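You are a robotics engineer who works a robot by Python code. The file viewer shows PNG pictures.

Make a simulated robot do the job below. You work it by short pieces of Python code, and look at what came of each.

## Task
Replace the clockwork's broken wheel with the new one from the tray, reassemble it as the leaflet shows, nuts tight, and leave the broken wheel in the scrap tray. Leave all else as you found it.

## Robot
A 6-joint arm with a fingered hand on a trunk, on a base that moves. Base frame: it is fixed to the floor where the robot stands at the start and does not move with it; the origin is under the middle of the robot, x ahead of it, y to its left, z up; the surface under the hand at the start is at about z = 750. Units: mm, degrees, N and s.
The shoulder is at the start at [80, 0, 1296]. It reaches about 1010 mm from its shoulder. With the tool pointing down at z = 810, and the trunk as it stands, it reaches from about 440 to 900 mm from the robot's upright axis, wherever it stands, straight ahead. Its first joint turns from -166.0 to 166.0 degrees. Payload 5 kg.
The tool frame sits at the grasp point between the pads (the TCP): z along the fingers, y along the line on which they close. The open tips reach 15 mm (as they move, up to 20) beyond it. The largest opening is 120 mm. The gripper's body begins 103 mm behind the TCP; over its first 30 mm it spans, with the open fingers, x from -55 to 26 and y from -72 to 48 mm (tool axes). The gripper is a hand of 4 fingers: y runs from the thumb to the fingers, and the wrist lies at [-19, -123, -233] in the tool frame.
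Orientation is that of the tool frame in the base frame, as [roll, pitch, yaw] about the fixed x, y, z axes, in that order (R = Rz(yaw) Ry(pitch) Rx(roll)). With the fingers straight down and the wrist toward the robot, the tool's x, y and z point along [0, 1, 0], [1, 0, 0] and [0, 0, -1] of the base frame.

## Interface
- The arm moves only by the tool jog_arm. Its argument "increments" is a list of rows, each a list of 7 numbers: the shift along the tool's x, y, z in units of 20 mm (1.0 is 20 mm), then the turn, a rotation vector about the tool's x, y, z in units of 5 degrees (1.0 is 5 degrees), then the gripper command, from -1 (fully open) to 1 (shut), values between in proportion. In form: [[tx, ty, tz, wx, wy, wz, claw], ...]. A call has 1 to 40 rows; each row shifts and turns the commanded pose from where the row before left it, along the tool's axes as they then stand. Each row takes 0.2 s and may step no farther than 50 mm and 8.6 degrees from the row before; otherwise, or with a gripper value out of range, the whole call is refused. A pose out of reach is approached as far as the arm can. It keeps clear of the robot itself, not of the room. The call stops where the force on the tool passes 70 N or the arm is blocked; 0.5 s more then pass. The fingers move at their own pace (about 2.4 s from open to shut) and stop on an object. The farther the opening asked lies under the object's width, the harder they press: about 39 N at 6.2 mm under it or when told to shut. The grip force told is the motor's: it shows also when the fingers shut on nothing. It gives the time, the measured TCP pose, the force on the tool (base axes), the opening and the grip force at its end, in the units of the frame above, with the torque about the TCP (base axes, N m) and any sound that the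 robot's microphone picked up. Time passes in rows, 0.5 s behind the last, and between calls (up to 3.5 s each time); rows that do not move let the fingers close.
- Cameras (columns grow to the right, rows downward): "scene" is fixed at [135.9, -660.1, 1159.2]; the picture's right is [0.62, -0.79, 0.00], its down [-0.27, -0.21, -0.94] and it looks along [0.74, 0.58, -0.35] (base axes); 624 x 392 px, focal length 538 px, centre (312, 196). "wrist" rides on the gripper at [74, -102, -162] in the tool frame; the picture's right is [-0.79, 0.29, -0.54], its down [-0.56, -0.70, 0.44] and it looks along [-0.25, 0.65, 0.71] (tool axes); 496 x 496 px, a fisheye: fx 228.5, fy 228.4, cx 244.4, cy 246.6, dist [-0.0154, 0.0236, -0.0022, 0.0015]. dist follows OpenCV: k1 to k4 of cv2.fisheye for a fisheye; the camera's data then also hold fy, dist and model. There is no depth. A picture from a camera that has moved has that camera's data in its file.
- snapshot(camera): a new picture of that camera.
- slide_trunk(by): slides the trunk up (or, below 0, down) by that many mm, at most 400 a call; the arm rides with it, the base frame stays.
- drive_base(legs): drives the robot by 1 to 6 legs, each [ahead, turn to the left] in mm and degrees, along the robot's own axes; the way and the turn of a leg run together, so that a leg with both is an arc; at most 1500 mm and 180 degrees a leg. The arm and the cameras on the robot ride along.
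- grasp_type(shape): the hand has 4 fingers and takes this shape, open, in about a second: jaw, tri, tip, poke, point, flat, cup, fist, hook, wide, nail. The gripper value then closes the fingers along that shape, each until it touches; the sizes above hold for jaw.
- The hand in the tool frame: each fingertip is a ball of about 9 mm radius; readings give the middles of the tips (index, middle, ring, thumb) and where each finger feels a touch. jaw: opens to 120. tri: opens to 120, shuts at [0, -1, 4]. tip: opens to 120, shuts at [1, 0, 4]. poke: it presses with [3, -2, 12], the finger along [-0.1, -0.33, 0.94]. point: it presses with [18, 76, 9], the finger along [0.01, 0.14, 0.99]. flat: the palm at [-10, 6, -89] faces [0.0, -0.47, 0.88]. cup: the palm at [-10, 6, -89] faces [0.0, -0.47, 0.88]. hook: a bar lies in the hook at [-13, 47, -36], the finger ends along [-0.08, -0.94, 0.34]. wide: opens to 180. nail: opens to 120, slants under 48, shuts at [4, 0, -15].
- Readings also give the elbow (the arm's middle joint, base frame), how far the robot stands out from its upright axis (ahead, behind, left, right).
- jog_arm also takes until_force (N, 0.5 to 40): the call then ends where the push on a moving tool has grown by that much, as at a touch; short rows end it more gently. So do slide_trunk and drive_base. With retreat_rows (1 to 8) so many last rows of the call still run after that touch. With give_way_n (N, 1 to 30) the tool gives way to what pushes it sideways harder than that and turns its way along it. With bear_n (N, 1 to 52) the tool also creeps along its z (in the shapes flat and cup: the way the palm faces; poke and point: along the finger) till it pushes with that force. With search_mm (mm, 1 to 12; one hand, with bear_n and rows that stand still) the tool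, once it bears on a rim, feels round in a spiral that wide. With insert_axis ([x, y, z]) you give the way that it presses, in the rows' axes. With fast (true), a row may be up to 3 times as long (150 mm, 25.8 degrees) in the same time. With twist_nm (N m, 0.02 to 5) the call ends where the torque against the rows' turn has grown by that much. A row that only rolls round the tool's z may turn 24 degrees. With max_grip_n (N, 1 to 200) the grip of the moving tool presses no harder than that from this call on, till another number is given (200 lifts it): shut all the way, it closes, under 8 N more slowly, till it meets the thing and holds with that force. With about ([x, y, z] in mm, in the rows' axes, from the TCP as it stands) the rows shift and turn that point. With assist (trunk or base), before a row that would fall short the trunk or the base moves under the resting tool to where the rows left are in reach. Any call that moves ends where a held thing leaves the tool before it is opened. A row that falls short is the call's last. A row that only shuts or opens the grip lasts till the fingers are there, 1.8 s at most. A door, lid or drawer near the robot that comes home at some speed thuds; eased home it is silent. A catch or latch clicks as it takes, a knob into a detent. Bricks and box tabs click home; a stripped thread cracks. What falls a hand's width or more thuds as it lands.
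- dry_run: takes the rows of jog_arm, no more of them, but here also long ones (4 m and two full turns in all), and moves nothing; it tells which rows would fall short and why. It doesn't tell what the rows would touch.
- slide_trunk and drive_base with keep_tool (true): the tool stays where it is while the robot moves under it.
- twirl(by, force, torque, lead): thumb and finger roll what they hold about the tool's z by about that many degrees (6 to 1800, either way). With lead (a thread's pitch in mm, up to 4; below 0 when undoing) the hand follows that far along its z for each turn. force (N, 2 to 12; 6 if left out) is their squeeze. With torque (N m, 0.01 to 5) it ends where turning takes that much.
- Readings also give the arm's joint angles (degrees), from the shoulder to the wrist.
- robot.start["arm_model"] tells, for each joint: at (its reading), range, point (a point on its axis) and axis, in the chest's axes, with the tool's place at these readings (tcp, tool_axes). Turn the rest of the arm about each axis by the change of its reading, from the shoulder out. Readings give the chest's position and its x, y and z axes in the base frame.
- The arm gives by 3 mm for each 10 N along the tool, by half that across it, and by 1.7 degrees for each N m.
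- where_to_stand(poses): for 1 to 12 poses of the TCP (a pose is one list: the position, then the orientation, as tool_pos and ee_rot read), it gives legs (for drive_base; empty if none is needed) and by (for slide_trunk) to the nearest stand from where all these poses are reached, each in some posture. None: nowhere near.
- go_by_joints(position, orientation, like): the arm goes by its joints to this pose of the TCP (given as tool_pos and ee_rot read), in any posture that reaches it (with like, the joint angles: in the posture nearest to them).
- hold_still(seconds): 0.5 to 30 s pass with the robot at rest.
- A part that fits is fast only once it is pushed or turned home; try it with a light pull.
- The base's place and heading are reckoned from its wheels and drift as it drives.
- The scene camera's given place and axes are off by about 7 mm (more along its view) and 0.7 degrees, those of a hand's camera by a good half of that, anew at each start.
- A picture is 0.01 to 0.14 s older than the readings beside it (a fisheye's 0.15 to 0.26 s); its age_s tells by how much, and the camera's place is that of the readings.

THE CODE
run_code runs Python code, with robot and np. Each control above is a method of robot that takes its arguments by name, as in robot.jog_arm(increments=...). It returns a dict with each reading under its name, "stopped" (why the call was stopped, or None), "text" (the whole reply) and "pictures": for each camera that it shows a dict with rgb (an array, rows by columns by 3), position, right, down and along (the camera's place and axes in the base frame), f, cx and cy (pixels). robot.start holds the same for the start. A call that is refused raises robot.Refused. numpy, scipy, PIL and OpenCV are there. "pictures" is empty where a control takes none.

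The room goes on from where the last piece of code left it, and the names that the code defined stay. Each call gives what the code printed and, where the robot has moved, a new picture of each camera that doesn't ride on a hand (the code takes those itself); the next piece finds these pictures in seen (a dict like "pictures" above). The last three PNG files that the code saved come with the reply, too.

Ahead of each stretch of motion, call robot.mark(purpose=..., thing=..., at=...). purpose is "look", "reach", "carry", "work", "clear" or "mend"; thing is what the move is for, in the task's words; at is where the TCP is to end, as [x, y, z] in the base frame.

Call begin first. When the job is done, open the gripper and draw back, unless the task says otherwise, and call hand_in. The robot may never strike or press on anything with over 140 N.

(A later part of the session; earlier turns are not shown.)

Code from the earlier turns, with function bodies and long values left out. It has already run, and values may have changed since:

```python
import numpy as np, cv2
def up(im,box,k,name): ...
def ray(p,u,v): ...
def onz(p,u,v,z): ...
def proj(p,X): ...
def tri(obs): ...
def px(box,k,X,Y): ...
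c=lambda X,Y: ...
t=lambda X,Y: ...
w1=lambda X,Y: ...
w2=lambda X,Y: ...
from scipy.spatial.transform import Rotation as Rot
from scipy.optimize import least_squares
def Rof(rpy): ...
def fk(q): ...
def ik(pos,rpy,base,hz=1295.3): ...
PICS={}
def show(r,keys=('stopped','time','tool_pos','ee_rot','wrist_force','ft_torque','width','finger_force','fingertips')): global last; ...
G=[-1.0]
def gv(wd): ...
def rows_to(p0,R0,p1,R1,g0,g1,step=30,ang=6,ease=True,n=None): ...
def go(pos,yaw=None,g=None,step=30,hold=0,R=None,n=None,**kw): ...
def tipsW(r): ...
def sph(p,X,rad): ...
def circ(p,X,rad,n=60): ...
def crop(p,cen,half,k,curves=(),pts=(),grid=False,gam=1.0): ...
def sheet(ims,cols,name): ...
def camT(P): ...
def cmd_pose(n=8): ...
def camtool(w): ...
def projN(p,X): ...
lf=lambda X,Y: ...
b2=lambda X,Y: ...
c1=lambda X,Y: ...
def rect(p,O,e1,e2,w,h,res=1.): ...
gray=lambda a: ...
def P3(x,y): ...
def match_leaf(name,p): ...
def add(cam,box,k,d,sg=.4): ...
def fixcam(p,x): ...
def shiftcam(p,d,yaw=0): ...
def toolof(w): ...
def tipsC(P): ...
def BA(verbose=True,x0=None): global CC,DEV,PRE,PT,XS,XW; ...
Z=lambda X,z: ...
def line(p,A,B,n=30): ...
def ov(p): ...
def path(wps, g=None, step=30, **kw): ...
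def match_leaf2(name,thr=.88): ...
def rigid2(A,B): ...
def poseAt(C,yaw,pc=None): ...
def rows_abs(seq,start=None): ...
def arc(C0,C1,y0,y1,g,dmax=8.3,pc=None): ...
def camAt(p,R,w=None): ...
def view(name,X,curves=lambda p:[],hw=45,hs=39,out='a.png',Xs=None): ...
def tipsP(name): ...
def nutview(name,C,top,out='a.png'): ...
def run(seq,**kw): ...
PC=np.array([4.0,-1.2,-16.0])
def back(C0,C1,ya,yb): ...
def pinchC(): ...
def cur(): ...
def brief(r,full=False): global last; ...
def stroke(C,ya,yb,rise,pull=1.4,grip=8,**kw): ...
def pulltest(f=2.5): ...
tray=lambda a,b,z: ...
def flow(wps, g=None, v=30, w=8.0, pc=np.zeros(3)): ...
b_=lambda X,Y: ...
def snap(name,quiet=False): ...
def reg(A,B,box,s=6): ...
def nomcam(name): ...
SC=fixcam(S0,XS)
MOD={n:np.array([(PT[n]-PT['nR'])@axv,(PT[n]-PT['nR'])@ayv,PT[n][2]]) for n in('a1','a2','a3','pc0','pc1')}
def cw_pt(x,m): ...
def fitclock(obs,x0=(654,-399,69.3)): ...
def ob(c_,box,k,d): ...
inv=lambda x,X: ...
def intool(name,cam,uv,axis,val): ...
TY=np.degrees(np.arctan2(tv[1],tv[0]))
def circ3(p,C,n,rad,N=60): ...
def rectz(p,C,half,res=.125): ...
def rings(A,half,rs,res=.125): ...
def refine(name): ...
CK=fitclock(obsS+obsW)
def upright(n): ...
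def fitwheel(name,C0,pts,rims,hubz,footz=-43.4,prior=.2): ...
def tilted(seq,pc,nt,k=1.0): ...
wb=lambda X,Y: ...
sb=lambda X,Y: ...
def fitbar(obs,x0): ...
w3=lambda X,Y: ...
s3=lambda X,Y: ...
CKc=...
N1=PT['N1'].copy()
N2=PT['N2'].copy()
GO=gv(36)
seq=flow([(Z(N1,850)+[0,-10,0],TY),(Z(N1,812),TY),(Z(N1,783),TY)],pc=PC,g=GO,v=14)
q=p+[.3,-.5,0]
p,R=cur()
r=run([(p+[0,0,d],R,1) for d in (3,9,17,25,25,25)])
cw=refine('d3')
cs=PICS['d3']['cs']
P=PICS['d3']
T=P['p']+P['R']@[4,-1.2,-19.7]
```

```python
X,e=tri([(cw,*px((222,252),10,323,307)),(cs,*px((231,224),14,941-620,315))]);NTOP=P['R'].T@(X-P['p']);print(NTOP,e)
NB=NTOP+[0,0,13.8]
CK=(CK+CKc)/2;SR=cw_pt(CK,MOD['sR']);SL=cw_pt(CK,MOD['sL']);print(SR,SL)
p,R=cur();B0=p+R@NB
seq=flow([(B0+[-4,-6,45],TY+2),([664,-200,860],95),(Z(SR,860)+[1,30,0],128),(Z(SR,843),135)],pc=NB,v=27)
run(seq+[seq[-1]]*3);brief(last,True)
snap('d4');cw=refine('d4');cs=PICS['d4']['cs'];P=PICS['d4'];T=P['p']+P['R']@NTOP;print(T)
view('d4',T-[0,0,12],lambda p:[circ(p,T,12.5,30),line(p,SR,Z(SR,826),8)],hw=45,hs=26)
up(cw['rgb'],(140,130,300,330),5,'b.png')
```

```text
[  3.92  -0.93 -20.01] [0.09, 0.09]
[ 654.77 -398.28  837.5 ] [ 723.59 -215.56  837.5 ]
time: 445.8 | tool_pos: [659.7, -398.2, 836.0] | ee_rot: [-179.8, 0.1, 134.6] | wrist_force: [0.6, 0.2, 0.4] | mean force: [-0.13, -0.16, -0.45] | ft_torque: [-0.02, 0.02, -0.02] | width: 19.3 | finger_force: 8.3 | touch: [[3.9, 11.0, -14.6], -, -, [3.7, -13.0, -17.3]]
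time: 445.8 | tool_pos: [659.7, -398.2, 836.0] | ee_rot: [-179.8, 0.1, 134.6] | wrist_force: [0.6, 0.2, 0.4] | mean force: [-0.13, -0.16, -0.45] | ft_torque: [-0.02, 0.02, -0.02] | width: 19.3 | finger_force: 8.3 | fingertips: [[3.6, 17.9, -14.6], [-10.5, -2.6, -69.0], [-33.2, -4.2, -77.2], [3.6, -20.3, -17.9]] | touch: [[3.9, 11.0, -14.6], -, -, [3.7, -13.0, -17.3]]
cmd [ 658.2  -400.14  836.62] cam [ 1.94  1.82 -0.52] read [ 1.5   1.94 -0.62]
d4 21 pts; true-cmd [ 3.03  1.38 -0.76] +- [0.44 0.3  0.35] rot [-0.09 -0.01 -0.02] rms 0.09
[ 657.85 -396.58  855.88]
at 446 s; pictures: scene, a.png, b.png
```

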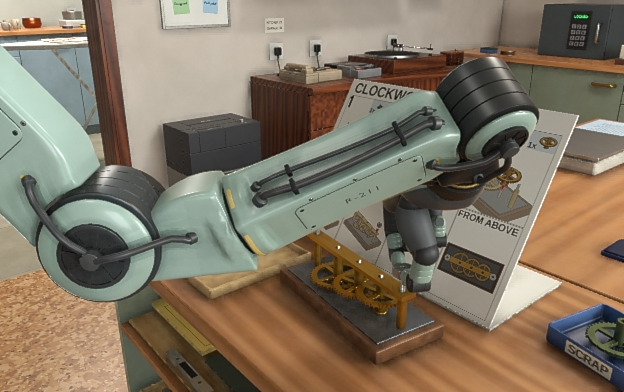

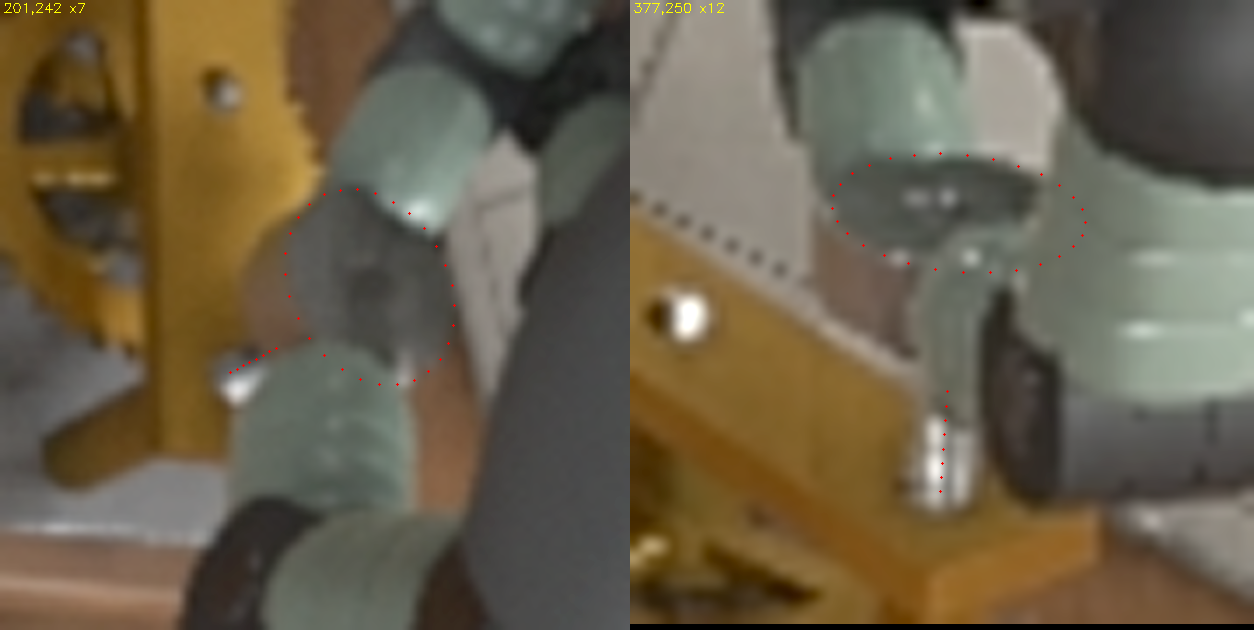

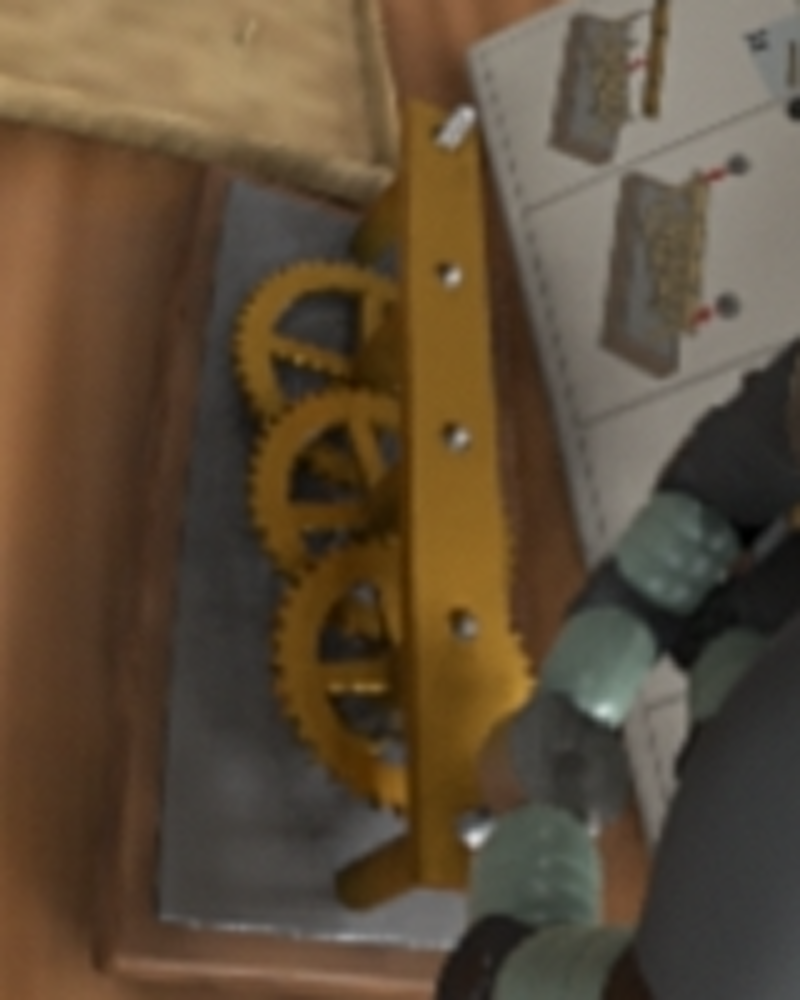

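```python
def relclock(name,obs,useleaf=False):
    P=PICS[name];p0,R0=P['p'],P['R']
    mk=lambda x:(p0+x[:3],Rot.from_rotvec(np.radians(x[3:])).as_matrix()@R0)
    X=np.array([cw_pt(CK,MOD[n]) for _,n,_ in obs]);uv=np.array([o[2] for o in obs])
    f=lambda x:np.r_[x[:3]/2.,x[3:]/.15,((projN(camAt(*mk(x),P['w']),X)-uv)/.4).ravel()]
    s=least_squares(f,np.zeros(6),loss='soft_l1');print('rel',s.x,(s.fun[6:]*.4).round(1));return camAt(*mk(s.x),P['w']),mk(s.x)
cw2,(p_,R_)=relclock('d4',ob(cw,(140,130),5,dict(a1=(448,274),a2=(456,437),a3=(463,624),sL=(467,113),pc1=(162,919),pc0=(234,180))))
print(fitclock(ob(cs,(377,250),12,dict(a3=(682-630,316)))+ob(SC,(280,190),7,dict(t2=(560,488),t3=(712,591),sR=(866,650)))))
for c_ in (cw,cw2):
    X,e=tri([(c_,*px((201,242),7,371,287)),(cs,*px((377,250),12,940-630,198))]);print(X,e,'tool',R_.T@(X-p_))
print('stud in scene',proj(cs,Z(SR,830)),px((377,250),12,941-630,455))
```

```text
rel [-1.06 -0.48  0.95  0.01  0.04 -0.05] [ 0.6  0.2  0.2 -0.1  0.1  0.1 -0.  -0.1 -0.8 -0.2 -0.5  0.2]
clock [ 654.57 -398.56   69.22] res {'a3s': array([ 0.3, -0.3]), 't2s': array([-0.1,  0.3]), 't3s': array([-0. ,  0.2]), 'sRs': array([-0.2, -0.1])}
[ 654.57 -398.56   69.22]
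[ 654.1  -396.95  859.32] [0.5, 0.5] tool [  5.9   -2.77 -22.49]
[ 653.5  -397.31  859.71] [0.55, 0.55] tool [  6.07  -3.46 -22.88]
stud in scene [402.6  287.61] (402.4583333333333, 287.4583333333333)
at 446 s; pictures: none, as the robot has not moved
```

```python
print([k_ for k_ in PICS if k_.isdigit()])
A=PICS['d4']['w']['rgb']
feat=dict(a1=(448,274),a2=(456,437),a3=(463,624),sL=(467,113),pc1=(162,919),pc0=(234,180))
for nm in ('11','13','14','15'):
    P_=PICS[nm];refine(nm);B=P_['w']['rgb'];obs=[]
    for n_,q_ in feat.items():
        if n_=='sL': continue
        u,v=px((140,130),5,*q_);ui,vi=int(round(u)),int(round(v));pr=proj(P_['cw'],cw_pt(CK,MOD[n_]))-proj(PICS['d4']['cw'],cw_pt(CK,MOD[n_]));pi=np.round(pr).astype(int)
        d_,mx=reg(A,np.roll(B,(-pi[1],-pi[0]),(0,1)),(ui-5,vi-5,ui+6,vi+6),3);obs.append((None,n_,np.array([u,v])+d_+pi))
    c2,(pp,RR)=relclock(nm,obs)
    d_,mx=reg(A,B,(243,272,264,293),4);uv=np.array(px((201,242),7,371,287))+d_
    o,d=ray(c2,*uv);t_=((SR-o)[:2]@d[:2])/(d[:2]@d[:2]);X=o+t_*d
    print(nm,'nut px',uv,mx,'on axis',X,'tool',RR.T@(X-pp),'tool pos',pp)
print('now',p_)
```

```text
['0', '1', '2', '3', '4', '5', '6', '7', '8', '9', '10', '11', '12', '13', '14', '15', '16', '17']
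11 22 pts; true-cmd [ 1.73  0.34 -1.05] +- [0.46 0.31 0.34] rot [ 0.03  0.02 -0.06] rms 0.05
rel [-1.01 -0.46  1.65  0.05  0.06 -0.05] [ 0.3  0.8  0.2 -0.2  0.3  0.2 -1.1 -0.2 -1.1 -0.1]
11 nut px [252.95 283.2 ] 0.84 on axis [ 654.88 -398.89  843.11] tool [  3.41  -0.73 -18.03] tool pos [ 657.82 -400.79  825.08]
13 21 pts; true-cmd [ 1.87 -0.19 -0.97] +- [0.44 0.28 0.36] rot [-0.09 -0.04  0.  ] rms 0.07
rel [-0.47 -0.53  0.7   0.04  0.05 -0.05] [ 0.4  0.2  0.  -0.1  0.5  0.2 -0.8 -0.4 -0.6  0. ]
13 nut px [253.32 282.57] 0.85 on axis [ 655.01 -399.59  843.52] tool [  4.03  -1.06 -19.56] tool pos [ 658.56 -401.8   823.97]
14 22 pts; true-cmd [ 1.25  0.09 -1.09] +- [0.44 0.29 0.37] rot [-0.11 -0.04  0.03] rms 0.06
rel [-0.22 -0.51  0.79 -0.    0.05 -0.05] [ 0.6  0.2  0.   0.   0.4 -0.1 -0.8 -0.2 -0.7  0.1]
14 nut px [253.7  282.57] 0.9 on axis [ 654.92 -399.12  843.71] tool [  3.81  -1.02 -19.8 ] tool pos [ 658.39 -401.1   823.92]
15 22 pts; true-cmd [ 1.04  0.47 -0.73] +- [0.42 0.27 0.33] rot [-0.08 -0.01 -0.02] rms 0.05
rel [-0.8  -0.67  0.85  0.06  0.05 -0.06] [ 0.7  0.2 -0.1 -0.   0.8  0.3 -0.9 -0.4 -0.6 -0.1]
15 nut px [252.82 283.07] 0.88 on axis [ 654.98 -399.44  843.93] tool [  3.78  -1.   -18.46] tool pos [ 658.32 -401.48  825.47]
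now [ 660.17 -399.24  836.82]
at 446 s; pictures: none, as the robot has not moved
```

```python
def nutoff(nm):
    P_=PICS[nm];refine(nm);B=P_['w']['rgb'];obs=[]
    for n_,q_ in feat.items():
        if n_=='sL': continue
        u,v=px((140,130),5,*q_);ui,vi=int(round(u)),int(round(v));pr=proj(P_['cw'],cw_pt(CK,MOD[n_]))-proj(PICS['d4']['cw'],cw_pt(CK,MOD[n_]));pi=np.round(pr).astype(int)
        d_,mx=reg(A,np.roll(B,(-pi[1],-pi[0]),(0,1)),(ui-5,vi-5,ui+6,vi+6),3);obs.append((None,n_,np.array([u,v])+d_+pi))
    c2,(pp,RR)=relclock(nm,obs);d_,mx=reg(A,B,(243,272,264,293),4)
    print('tool',pp,'nut px shift',d_,mx);return pp
p,R=cur();q=p+[-1.2,-2.0,0]
run([(q-[0,0,d],R,1) for d in (1,2.5,3,3,3)],until_force=2)
snap('d5');pp=nutoff('d5');print('off',pp[:2]-[658.7,-401.5])
P=PICS['d5'];T=P['p']+P['R']@NTOP
view('d5',T-[0,0,12],lambda p:[line(p,Z(SR,857),Z(SR,826),16)],hw=45,hs=26)
```

```text
time: 447.1 | tool_pos: [656.5, -401.1, 833.4] | ee_rot: [-179.8, 0.1, 134.6] | wrist_force: [-0.9, 0.5, -0.1] | mean force: [0.26, -0.05, -0.79] | ft_torque: [0.01, 0.01, -0.03] | width: 18.3 | finger_force: 7.7 | touch: [[3.3, 9.7, -14.6], -, -, [2.9, -13.3, -15.8]]
cmd [ 656.62 -402.1   833.55] cam [ 0.18  2.95 -0.56] read [-0.12  1.   -0.15]
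d5 22 pts; true-cmd [ 1.89  0.85 -0.86] +- [0.46 0.29 0.34] rot [-0.15 -0.01 -0.05] rms 0.07
rel [-0.52 -0.34  0.33  0.01  0.04 -0.06] [ 0.5  0.2  0.1 -0.2  0.2  0.1 -0.6 -0.2 -0.4  0.2]
tool [ 657.99 -401.59  833.02] nut px shift [-0.62  0.62] 0.88
off [-0.71 -0.09]
at 447 s; pictures: scene, a.png
```

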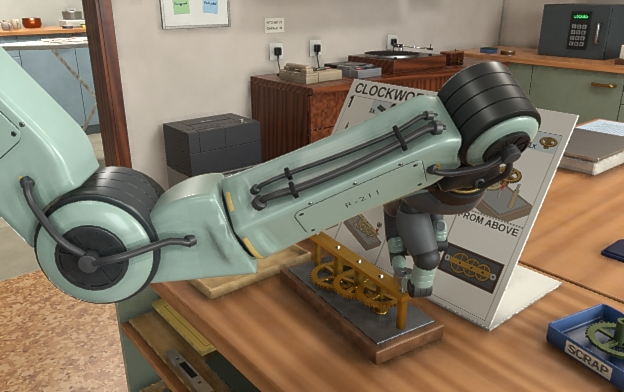

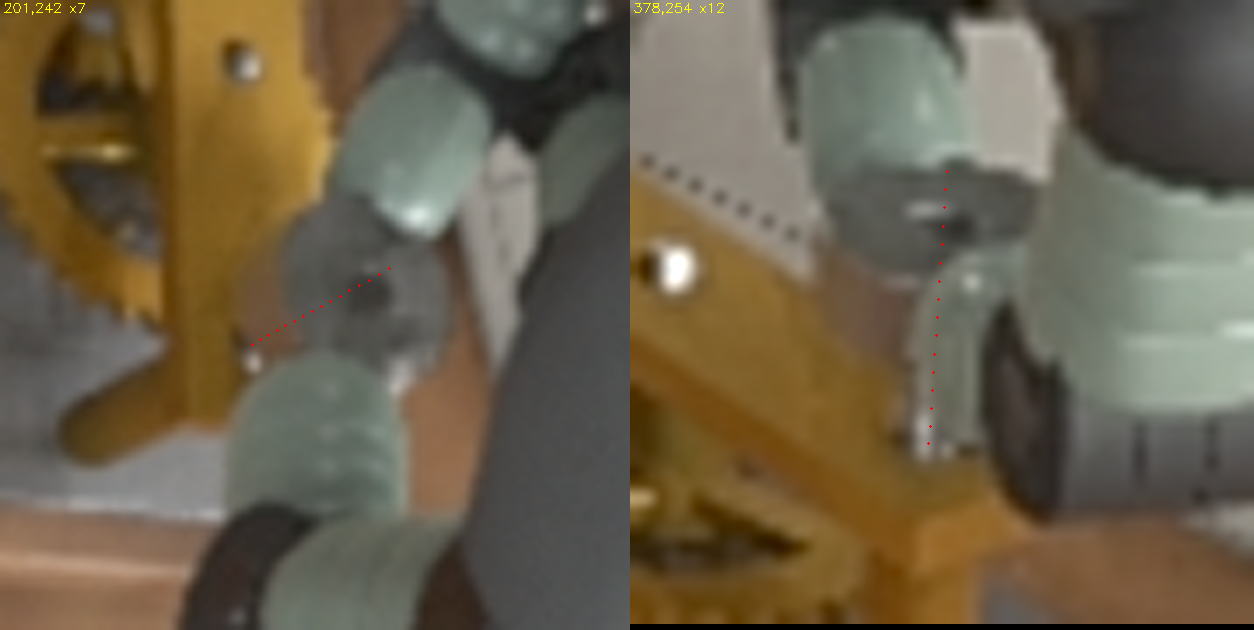

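```python
p,R=cur();q=p+[.5,0.1,0]
r=run([(q-[0,0,d],R,1) for d in (1.5,3,4.5,6,7.5,9,10.5,12,13.5,15)],until_force=2.5);brief(r,True)
snap('d6');pp=nutoff('d6')
P=PICS['d6'];T=P['p']+P['R']@NTOP;print(T)
view('d6',T-[0,0,8],lambda p:[line(p,Z(SR,850),Z(SR,826),13)],hw=45,hs=26)
sheet([crop(PICS[n_]['s'],(398,284),18,12,gam=.7) for n_ in ('14','15','d6')],3,'b.png')
```

```text
time: 448.8 | tool_pos: [658.8, -401.7, 827.2] | ee_rot: [-179.8, 0.1, 134.6] | wrist_force: [0.1, 0.6, 0.1] | ft_torque: [0.02, -0.03, -0.02] | width: 18.5 | finger_force: 7.8 | touch: [[4.1, 9.9, -14.1], -, -, [3.1, -14.2, -16.5]] | stopped in row 6: the force on the tool changed by as much as was asked; the commanded pose now lies on the row's line, as far along as the tool got
time: 448.8 | tool_pos: [658.8, -401.7, 827.2] | ee_rot: [-179.8, 0.1, 134.6] | wrist_force: [0.1, 0.6, 0.1] | ft_torque: [0.02, -0.03, -0.02] | width: 18.5 | finger_force: 7.8 | fingertips: [[3.2, 17.6, -15.7], [-10.5, -2.6, -69.0], [-33.2, -4.2, -77.2], [2.5, -20.3, -15.6]] | touch: [[4.1, 9.9, -14.1], -, -, [3.1, -14.2, -16.5]] | stopped in row 6: the force on the tool changed by as much as was asked; the commanded pose now lies on the row's line, as far along as the tool got
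cmd [ 656.58 -402.39  827.64] cam [ 0.41  2.2  -1.  ] read [ 2.22  0.69 -0.44]
d6 21 pts; true-cmd [ 2.65  0.85 -1.28] +- [0.47 0.29 0.34] rot [-0.1   0.   -0.04] rms 0.06
rel [-0.77 -0.44  0.63  0.09  0.06 -0.07] [ 0.4  0.5  0.2  0.2  0.2  0.1 -0.9 -0.3 -0.7 -0.3]
tool [ 658.47 -401.98  826.98] nut px shift [-0.62  0.  ] 0.65
[ 655.88 -399.35  846.38]
at 449 s; pictures: scene, a.png, b.png
```

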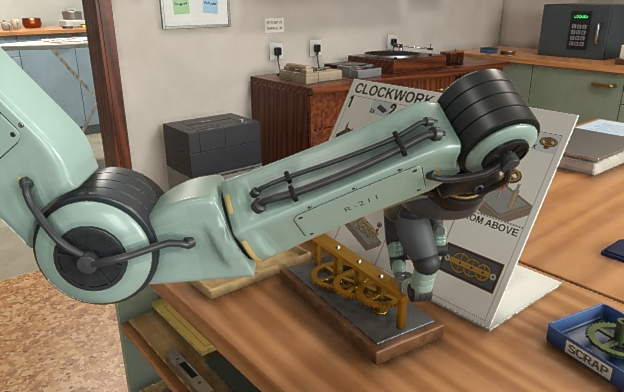

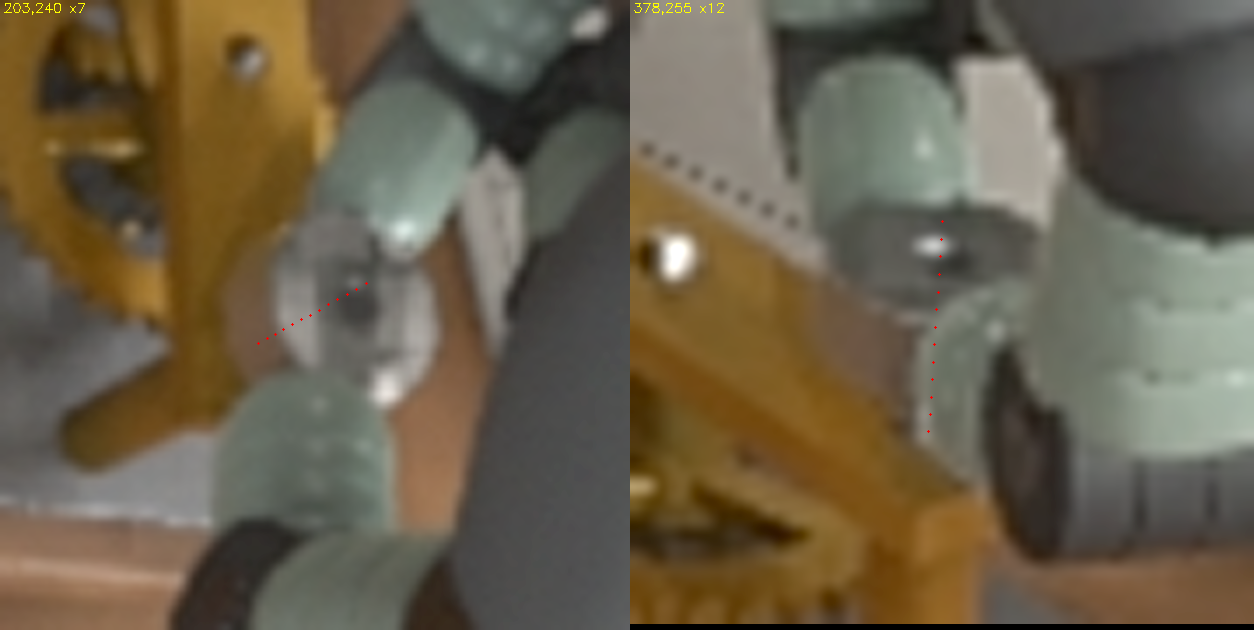

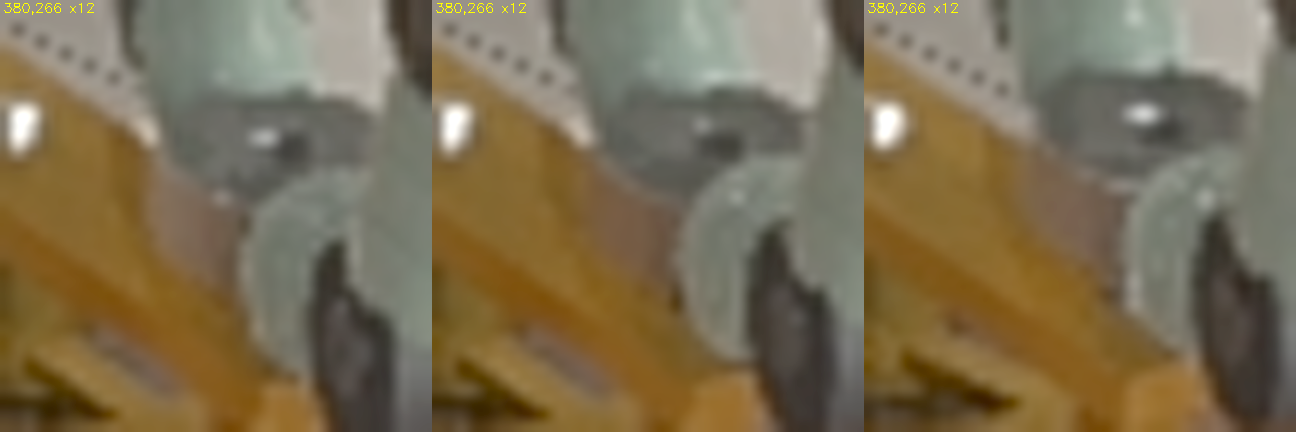

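```python
p,R=cur();C0=p+R@PC;CR=np.array([653.7,-398.8,C0[2]-.5]);print(C0)
robot.mark(purpose='work',thing='right nut: screw on and tighten',at=[float(v) for v in poseAt(Z(CR,837),0)[0]])
a=arc(C0,(C0+CR)/2,134.6,110,1)+arc((C0+CR)/2,CR,110,0,1)
a=[(*poseAt(C0+(CR-C0)*min(1,(i+1)/5),y),1) for i,y in enumerate([131,124]+list(np.linspace(116,3.5,15))+[0])]
try:
    r=run(a+[a[-1]]*2,bear_n=2,twist_nm=.12)
except robot.Refused as e: print('refused',e)
brief(last,True)
snap('e0');refine('e0');P=PICS['e0'];T=P['p']+P['R']@NTOP;print(T)
view('e0',T-[0,0,8],lambda p:[circ(p,Z(SR,844.5),12.5,30)],hw=45,hs=26)
```

```text
[ 652.98 -400.45  843.66]
time: 452.9 | tool_pos: [649.6, -399.1, 824.0] | ee_rot: [179.9, -0.3, -0.1] | wrist_force: [-2.0, -2.0, 1.3] | mean force: [-2.3, -1.17, 1.45] | ft_torque: [0.01, -0.02, -0.02] | width: 19.0 | finger_force: 7.8 | touch: [[3.6, 10.9, -15.0], -, -, [3.2, -12.8, -16.5]]
time: 452.9 | tool_pos: [649.6, -399.1, 824.0] | ee_rot: [179.9, -0.3, -0.1] | wrist_force: [-2.0, -2.0, 1.3] | mean force: [-2.3, -1.17, 1.45] | ft_torque: [0.01, -0.02, -0.02] | width: 19.0 | finger_force: 7.8 | fingertips: [[4.8, 16.9, -14.3], [-10.5, -2.6, -69.0], [-33.2, -4.2, -77.2], [2.9, -21.6, -16.9]] | touch: [[3.6, 10.9, -15.0], -, -, [3.2, -12.8, -16.5]]
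cmd [ 650.71 -399.32  823.13] cam [-1.38 -0.51 -0.03] read [-1.11  0.22  0.87]
e0 4 pts; true-cmd [0.77 0.43 0.53] +- [0.19 0.31 0.31] rot [-0.   -0.01 -0.  ] rms 0.23
[ 655.3  -397.92  843.7 ]
at 453 s; pictures: scene, a.png
```

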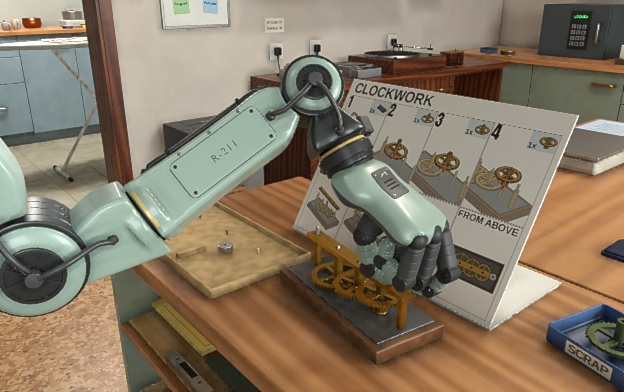

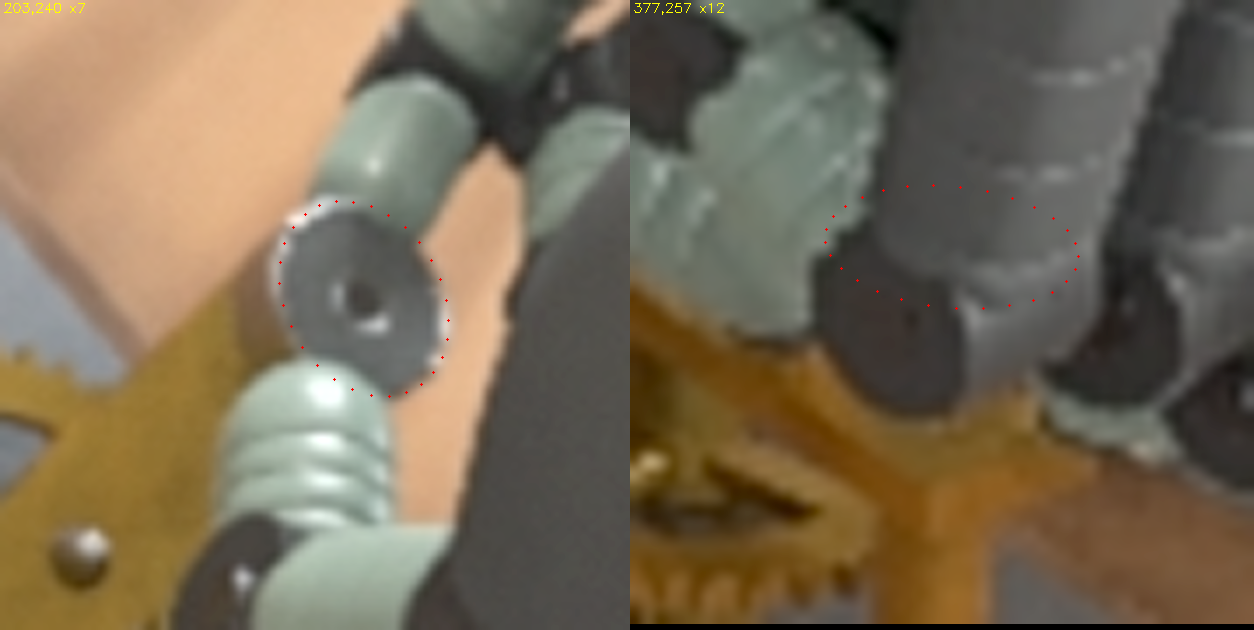

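```python
def regrip(C,y,grip=8):
    p,R=cur();Cp=p+R@PC;y0=Rot.from_matrix(R).as_euler('xyz',degrees=True)[2]
    seq=[(p,R,GO)]+arc(Cp,C,y0,y,GO)+[(*poseAt(C,y),1)]
    return run(seq,max_grip_n=grip)
def turn(C,ya,yb,dmax=8.3,**kw):
    p,R=cur();C0=p+R@PC
    a=arc(C0,Z(C,C0[2]-abs(ya-yb)/360.),ya,yb,1,dmax=dmax)
    return run(a+[a[-1]]*2,**kw)
CR=np.array([653.7,-398.8,839.6]);totR=135;names=[]
for i in range(3):
    regrip(CR,135);nm=f'e{len(names)+1}';snap(nm,True);names.append(nm)
    r=turn(CR,135,0,twist_nm=.12,**(dict(bear_n=2) if i==0 else {}));totR+=135;CR=CR-[0,0,.37]
    if r['stopped']: break
sheet([crop(PICS[n_]['s'],(398,284),18,9,gam=.7) for n_ in ['15']+names],4,'b.png')
```

```text
time: 459.2 | tool_pos: [656.4, -399.6, 823.7] | ee_rot: [-179.9, -0.3, 135.0] | wrist_force: [0.0, -0.1, 0.3] | ft_torque: [0.0, -0.02, 0.03] | width: 19.9 | finger_force: 7.7 | touch: [[3.5, 10.8, -15.2], -, -, [4.4, -12.8, -17.0]]
time: 463.6 | tool_pos: [650.1, -400.4, 821.7] | ee_rot: [179.6, -0.4, -0.1] | wrist_force: [0.1, -0.5, 1.8] | mean force: [-1.67, 0.32, 1.86] | ft_torque: [-0.03, -0.03, 0.01] | width: 18.9 | finger_force: 8.4 | touch: [[3.9, 11.2, -14.6], -, -, [3.7, -13.4, -17.0]]
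time: 469.9 | tool_pos: [656.5, -400.2, 823.6] | ee_rot: [-179.7, 0.2, 134.9] | wrist_force: [1.6, 2.2, -0.3] | ft_torque: [0.0, -0.01, -0.04] | width: 20.2 | finger_force: 8.1 | touch: [[2.8, 11.8, -16.1], -, -, [3.9, -12.9, -16.6]]
time: 474.1 | tool_pos: [649.8, -399.8, 823.8] | ee_rot: [179.8, -0.1, 0.0] | wrist_force: [0.6, -0.5, -0.5] | mean force: [0.82, -0.85, 0.18] | ft_torque: [0.0, 0.02, 0.0] | width: 18.5 | finger_force: 8.6 | touch: [[3.9, 10.9, -15.0], -, -, [4.2, -12.4, -17.2]]
time: 480.6 | tool_pos: [657.1, -400.4, 823.5] | ee_rot: [179.7, 0.0, 134.9] | wrist_force: [0.6, -0.7, 0.0] | ft_torque: [0.02, 0.02, -0.03] | width: 18.9 | finger_force: 8.2 | touch: [[4.3, 10.8, -15.8], -, -, [4.0, -13.4, -16.9]]
time: 484.9 | tool_pos: [648.8, -401.3, 822.1] | ee_rot: [179.7, -0.4, 0.3] | wrist_force: [-0.3, -0.3, 0.9] | mean force: [0.08, 0.15, 0.06] | ft_torque: [-0.02, -0.04, -0.01] | width: 18.1 | finger_force: 7.2 | touch: [[4.0, 10.6, -14.9], -, -, [5.6, -13.2, -15.6]]
at 485 s; pictures: scene, b.png
```

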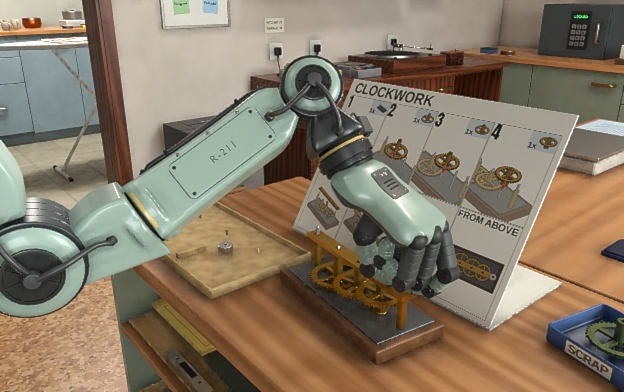

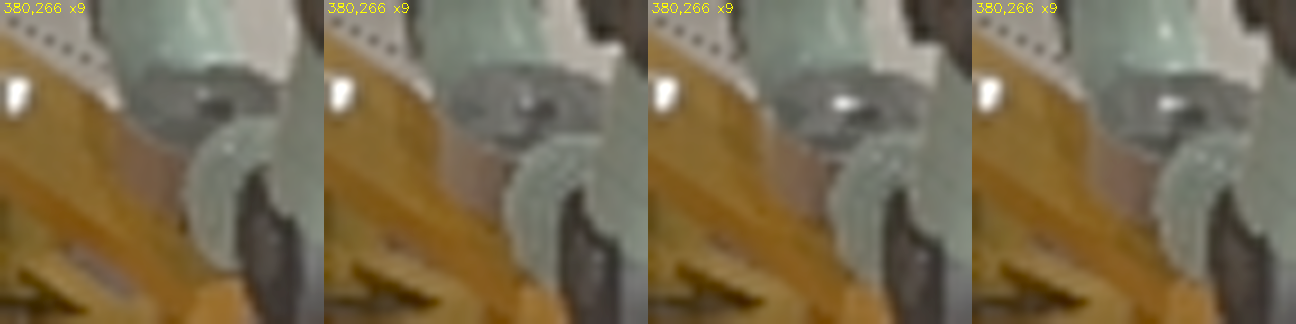

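```python
for i in range(5):
    CR[2]=max(CR[2],837.4);ya,yb=(135,0) if i<2 else (132,6)
    regrip(CR,ya);nm=f'e{len(names)+1}';snap(nm,True);names.append(nm)
    r=turn(CR,ya,yb,twist_nm=.12);totR+=ya-yb;CR=CR-[0,0,.37]
    if r['stopped']: break
print(totR)
sheet([crop(PICS[n_]['s'],(398,284),18,7,gam=.7) for n_ in names[-6:]],6,'b.png')
```

```text
time: 491.1 | tool_pos: [658.3, -402.2, 822.7] | ee_rot: [180.0, 0.1, 134.7] | wrist_force: [1.2, 0.2, 0.0] | ft_torque: [-0.01, 0.03, 0.03] | width: 19.6 | finger_force: 7.7 | touch: [[4.1, 11.1, -14.9], -, -, [4.7, -12.2, -17.3]]
time: 495.2 | tool_pos: [650.2, -399.2, 824.0] | ee_rot: [179.6, -0.2, 0.1] | wrist_force: [0.0, -0.4, 0.3] | mean force: [-0.65, 1.04, -0.01] | ft_torque: [-0.02, -0.02, 0.04] | width: 18.1 | finger_force: 8.2 | touch: [[4.3, 11.3, -15.2], -, -, [3.5, -12.3, -17.1]]
time: 501.6 | tool_pos: [655.5, -399.0, 819.9] | ee_rot: [179.9, -0.2, 134.8] | wrist_force: [0.8, 1.2, -0.4] | ft_torque: [-0.03, 0.03, -0.05] | width: 20.3 | finger_force: 8.5 | touch: [[2.7, 11.0, -15.2], -, -, [3.5, -12.7, -16.0]]
time: 505.8 | tool_pos: [650.8, -399.7, 821.4] | ee_rot: [179.6, 0.1, -0.2] | wrist_force: [3.6, -0.3, 0.0] | mean force: [3.64, -0.62, -0.11] | ft_torque: [-0.04, 0.04, 0.0] | width: 17.5 | finger_force: 8.1 | touch: [[2.8, 11.0, -13.9], -, -, [3.8, -12.9, -16.8]]
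time: 511.8 | tool_pos: [656.9, -401.9, 820.0] | ee_rot: [179.9, 0.1, 132.0] | wrist_force: [1.3, 0.5, 0.3] | ft_torque: [0.02, -0.01, 0.03] | width: 19.5 | finger_force: 7.7 | touch: [[3.2, 11.3, -14.5], -, -, [3.6, -13.6, -16.5]]
time: 515.8 | tool_pos: [650.4, -400.0, 821.0] | ee_rot: [-180.0, 0.0, 6.0] | wrist_force: [-1.9, -1.2, 0.5] | mean force: [-1.98, -0.41, -0.15] | ft_torque: [0.0, -0.07, 0.0] | width: 18.4 | finger_force: 8.2 | touch: [[2.9, 11.3, -15.3], -, -, [3.0, -12.9, -15.3]]
time: 522.0 | tool_pos: [656.5, -400.3, 822.2] | ee_rot: [179.8, 0.2, 131.8] | wrist_force: [-0.6, -1.1, 0.2] | ft_torque: [0.02, 0.0, 0.04] | width: 20.0 | finger_force: 7.7 | touch: [[2.0, 11.6, -15.2], -, -, [3.7, -13.7, -17.1]]
time: 526.4 | tool_pos: [650.5, -400.2, 821.7] | ee_rot: [180.0, -0.1, 6.0] | wrist_force: [0.0, 0.1, 0.8] | mean force: [0.05, 0.59, 0.05] | ft_torque: [-0.02, 0.02, 0.0] | width: 20.3 | finger_force: 3.8 | touch: [[2.2, 10.8, -14.1], -, -, [5.3, -13.6, -16.7]]
time: 532.4 | tool_pos: [657.1, -402.7, 821.8] | ee_rot: [179.8, -0.2, 132.0] | wrist_force: [1.2, 0.5, -0.7] | ft_torque: [0.0, 0.01, 0.0] | width: 22.1 | finger_force: 8.1 | touch: [[3.7, 11.6, -14.9], -, -, [4.4, -13.8, -17.0]]
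time: 536.4 | tool_pos: [650.1, -400.7, 820.7] | ee_rot: [179.9, -0.5, 6.0] | wrist_force: [-2.0, 0.7, -0.3] | mean force: [-0.95, 0.8, 0.36] | ft_torque: [-0.04, 0.0, 0.02] | width: 19.3 | finger_force: 8.2 | touch: [[5.0, 10.9, -14.4], -, -, [2.0, -12.7, -17.6]]
1188
at 536 s; pictures: scene, b.png
```

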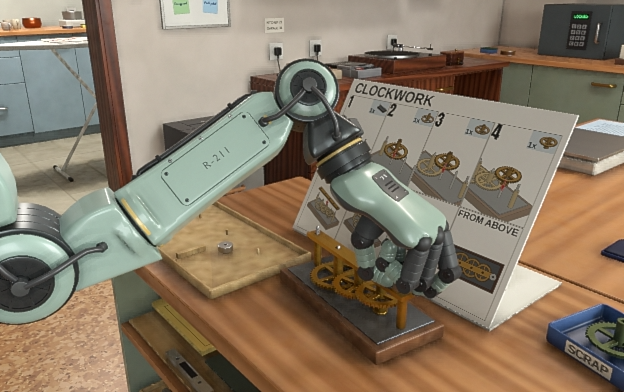

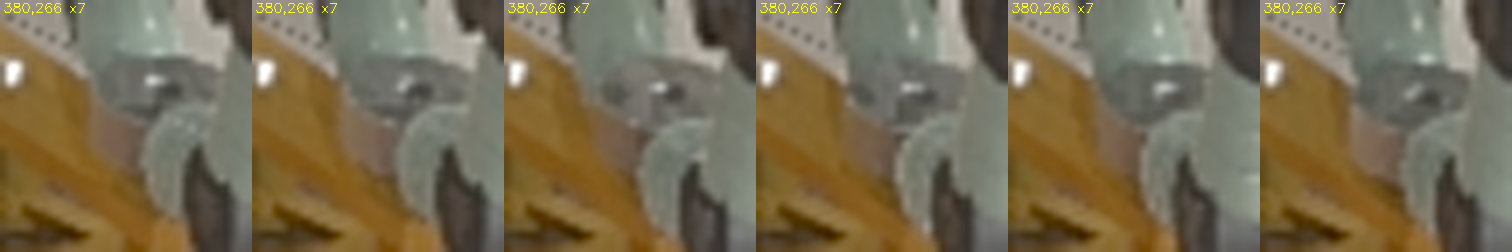

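```python
for i in range(5):
    CR[2]=837.2;ya,yb=130,10
    regrip(CR,ya,10);nm=f'e{len(names)+1}';snap(nm,True);names.append(nm)
    p,R=cur();C0=p+R@PC;a=arc(C0,Z(CR,C0[2]-.1),ya,yb,1,dmax=7)
    r=run(a+[a[-1]]*2,twist_nm=.12);totR+=ya-r['ee_rot'][2]
    if r['stopped'] or abs(r['ft_torque'][2])>.08: break
print(totR);brief(last,True)
snap('eR',True)
sheet([crop(PICS[n_]['s'],(398,284),18,7,gam=.7) for n_ in names[-6:]],6,'b.png')
view('eR',Z(SR,835),lambda p:[circ(p,Z(SR,840.1),12.5,30)],hw=45,hs=26)
```

```text
time: 542.5 | tool_pos: [658.3, -399.3, 820.7] | ee_rot: [179.8, 0.2, 129.8] | wrist_force: [-0.2, 0.5, 1.0] | ft_torque: [0.03, -0.01, 0.01] | width: 18.1 | finger_force: 9.6 | touch: [[4.3, 10.9, -14.7], -, -, [3.1, -13.2, -16.9]]
time: 546.9 | tool_pos: [649.2, -401.1, 821.4] | ee_rot: [-179.8, -0.1, 10.0] | wrist_force: [3.7, -0.1, 1.1] | mean force: [3.99, -0.57, 1.21] | ft_torque: [0.0, 0.07, 0.04] | width: 17.5 | finger_force: 9.9 | touch: [[4.0, 10.9, -13.5], -, -, [2.2, -13.3, -16.4]]
time: 553.9 | tool_pos: [657.4, -400.4, 821.5] | ee_rot: [179.8, 0.0, 129.8] | wrist_force: [-1.6, -1.3, 0.7] | ft_torque: [0.03, -0.03, 0.0] | width: 19.8 | finger_force: 10.4 | touch: [[2.9, 11.1, -15.6], -, -, [3.5, -15.6, -16.6]]
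time: 558.3 | tool_pos: [650.1, -399.7, 821.5] | ee_rot: [180.0, -0.3, 9.9] | wrist_force: [1.4, -2.3, 0.1] | mean force: [1.09, -3.01, 0.44] | ft_torque: [0.0, 0.03, 0.01] | width: 18.8 | finger_force: 10.3 | touch: [[2.8, 11.9, -15.3], -, -, [4.7, -13.9, -17.4]]
time: 564.6 | tool_pos: [658.3, -401.5, 821.2] | ee_rot: [179.9, 0.3, 130.0] | wrist_force: [-0.8, -2.3, 0.7] | ft_torque: [0.0, -0.02, -0.03] | width: 19.3 | finger_force: 7.7 | touch: [[5.8, 11.0, -15.6], -, -, [3.1, -14.5, -15.7]]
time: 569.4 | tool_pos: [649.7, -399.9, 821.4] | ee_rot: [179.8, -0.1, 9.8] | wrist_force: [2.4, -1.5, 0.6] | mean force: [2.33, -1.49, 0.19] | ft_torque: [-0.02, 0.02, 0.1] | width: 18.0 | finger_force: 10.5 | touch: [[3.5, 10.6, -13.5], -, -, [3.3, -13.6, -17.7]]
1548.3
time: 569.4 | tool_pos: [649.7, -399.9, 821.4] | ee_rot: [179.8, -0.1, 9.8] | wrist_force: [2.4, -1.5, 0.6] | mean force: [2.33, -1.49, 0.19] | ft_torque: [-0.02, 0.02, 0.1] | width: 18.0 | finger_force: 10.5 | fingertips: [[3.8, 16.8, -14.1], [-11.1, -3.1, -69.3], [-33.4, -5.5, -78.7], [2.6, -21.3, -16.8]] | touch: [[3.5, 10.6, -13.5], -, -, [3.3, -13.6, -17.7]]
at 569 s; pictures: scene, b.png, a.png
```

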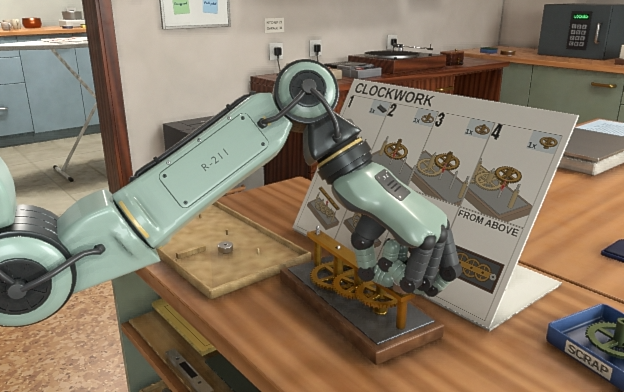

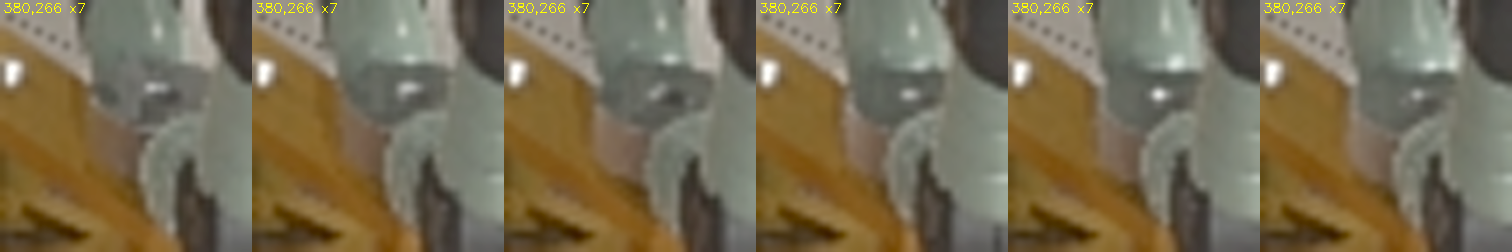

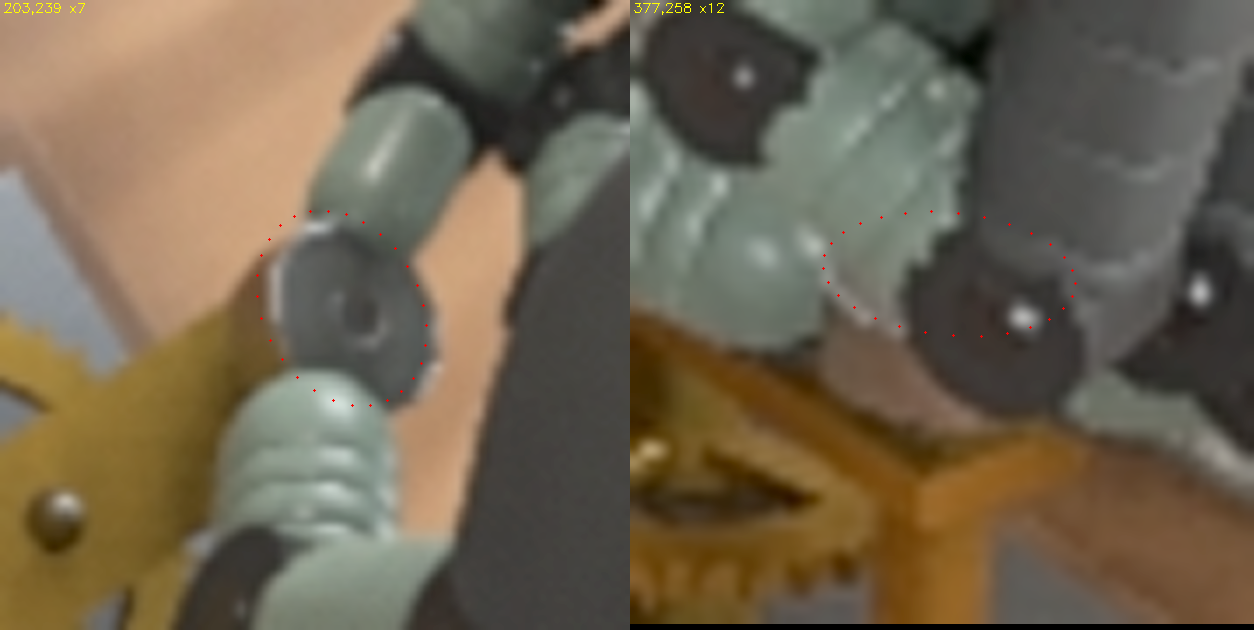

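```python
CR[2]=836.6
regrip(CR,100,14)
t0=last['ft_torque'][2]
r=turn(CR,100,85,dmax=3,twist_nm=.2)
snap('eR2',True)
```

```text
time: 574.9 | tool_pos: [656.8, -402.9, 821.3] | ee_rot: [179.7, 0.0, 100.2] | wrist_force: [-0.6, 1.0, 1.4] | ft_torque: [0.01, -0.03, 0.09] | width: 17.9 | finger_force: 13.7 | touch: [[2.9, 10.3, -14.7], -, -, [5.0, -13.8, -17.5]]
time: 577.0 | tool_pos: [655.4, -403.3, 820.5] | ee_rot: [180.0, 0.0, 85.3] | wrist_force: [0.6, 1.8, -0.6] | mean force: [0.26, 1.01, 0.63] | ft_torque: [-0.01, -0.01, 0.18] | width: 17.0 | finger_force: 13.9 | touch: [[3.5, 11.0, -13.9], -, -, [4.2, -15.2, -15.6]]
at 577 s; pictures: scene
```

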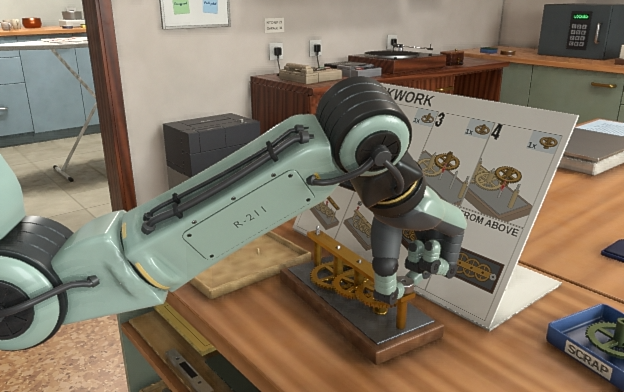

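```python
r=turn(CR,85,73,dmax=3,twist_nm=.1);brief(r,True)
snap('eR3',True)
A0=PICS['c5']['s']['rgb']
for nm in ('eR','eR2','eR3'): print(reg(A0,PICS[nm]['s']['rgb'],(366,330,400,368),4),reg(A0,PICS[nm]['s']['rgb'],(278,258,305,290),4))
sheet([crop(PICS[n_]['w'],(253,283),24,9,gam=.7) for n_ in ('eR2','eR3')]+[crop(PICS['eR3']['s'],(402,286),24,9,gam=.7),crop(PICS['3']['s'],(408,286),24,9,gam=.7)],4,'a.png')
```

```text
time: 578.7 | tool_pos: [653.3, -403.4, 820.4] | ee_rot: [179.9, 0.2, 73.5] | wrist_force: [-1.1, -1.0, 1.7] | mean force: [-0.64, -0.31, 1.98] | ft_torque: [0.04, -0.07, 0.23] | width: 17.2 | finger_force: 13.3 | touch: [[4.7, 10.6, -13.8], -, -, [4.9, -15.1, -16.1]]
time: 578.7 | tool_pos: [653.3, -403.4, 820.4] | ee_rot: [179.9, 0.2, 73.5] | wrist_force: [-1.1, -1.0, 1.7] | mean force: [-0.64, -0.31, 1.98] | ft_torque: [0.04, -0.07, 0.23] | width: 17.2 | finger_force: 13.3 | fingertips: [[4.1, 16.3, -13.8], [-11.0, -2.8, -69.3], [-32.8, -6.0, -77.8], [1.1, -21.9, -15.8]] | touch: [[4.7, 10.6, -13.8], -, -, [4.9, -15.1, -16.1]]
(array([0., 0.]), 1.0) (array([0.12, 0.12]), 1.0)
(array([0., 0.]), 0.99) (array([0.12, 0.12]), 1.0)
(array([0.  , 0.12]), 0.98) (array([0.12, 0.12]), 1.0)
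at 579 s; pictures: scene, a.png
```

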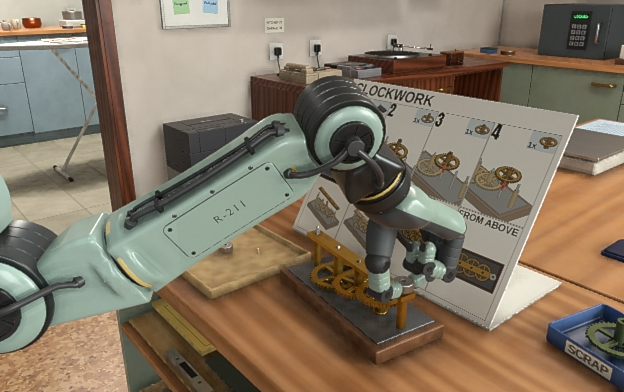

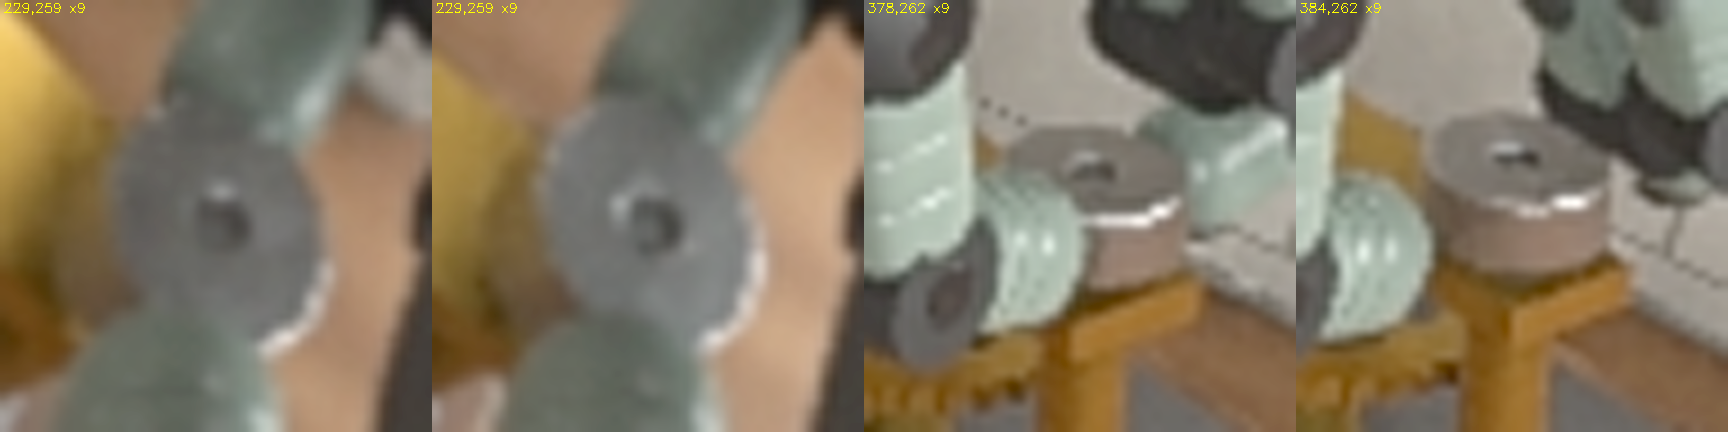

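```python
p,R=cur()
robot.mark(purpose='clear',thing='right nut, tight',at=[float(v) for v in p+[0,0,30]])
run([(p,R,GO),(p,R,GO),(p+[0,0,6],R,GO),(p+[0,0,18],R,GO),(p+[0,3,32],R,GO)])
snap('f0',True)
robot.mark(purpose='reach',thing='left nut in the tray',at=[float(v) for v in poseAt(Z(N2,766),TY)[0]])
seq=flow([([658,-340,876],74),([672,-170,868],76),(Z(N2,825)+[-2,-14,0],TY),(Z(N2,783),TY)],pc=PC,g=GO,v=30)
run(seq+[seq[-1]]*2)
snap('f1');cw=refine('f1');cs=PICS['f1']['cs']
view('f1',N2,lambda p:[circ(p,N2,12.5,30)])
```

```text
time: 581.0 | tool_pos: [654.8, -399.7, 850.7] | ee_rot: [179.8, 0.1, 73.1] | wrist_force: [0.0, -0.6, 0.8] | ft_torque: [0.02, 0.03, 0.02] | width: 37.0 | finger_force: 0.0
time: 584.6 | tool_pos: [692.0, -50.1, 766.4] | ee_rot: [-179.8, -0.2, 77.2] | wrist_force: [0.2, -0.8, -0.7] | mean force: [-0.03, -0.23, -0.7] | ft_torque: [0.0, -0.01, -0.01] | width: 37.0 | finger_force: 0.0
cmd [691.78 -49.31 767.24] cam [-1.87 -1.26 -0.32] read [ 0.22 -0.79 -0.84]
f1 19 pts; true-cmd [-0.51 -1.08 -1.22] +- [0.49 0.31 0.34] rot [-0.03  0.01 -0.05] rms 0.08
at 585 s; pictures: scene, a.png
```

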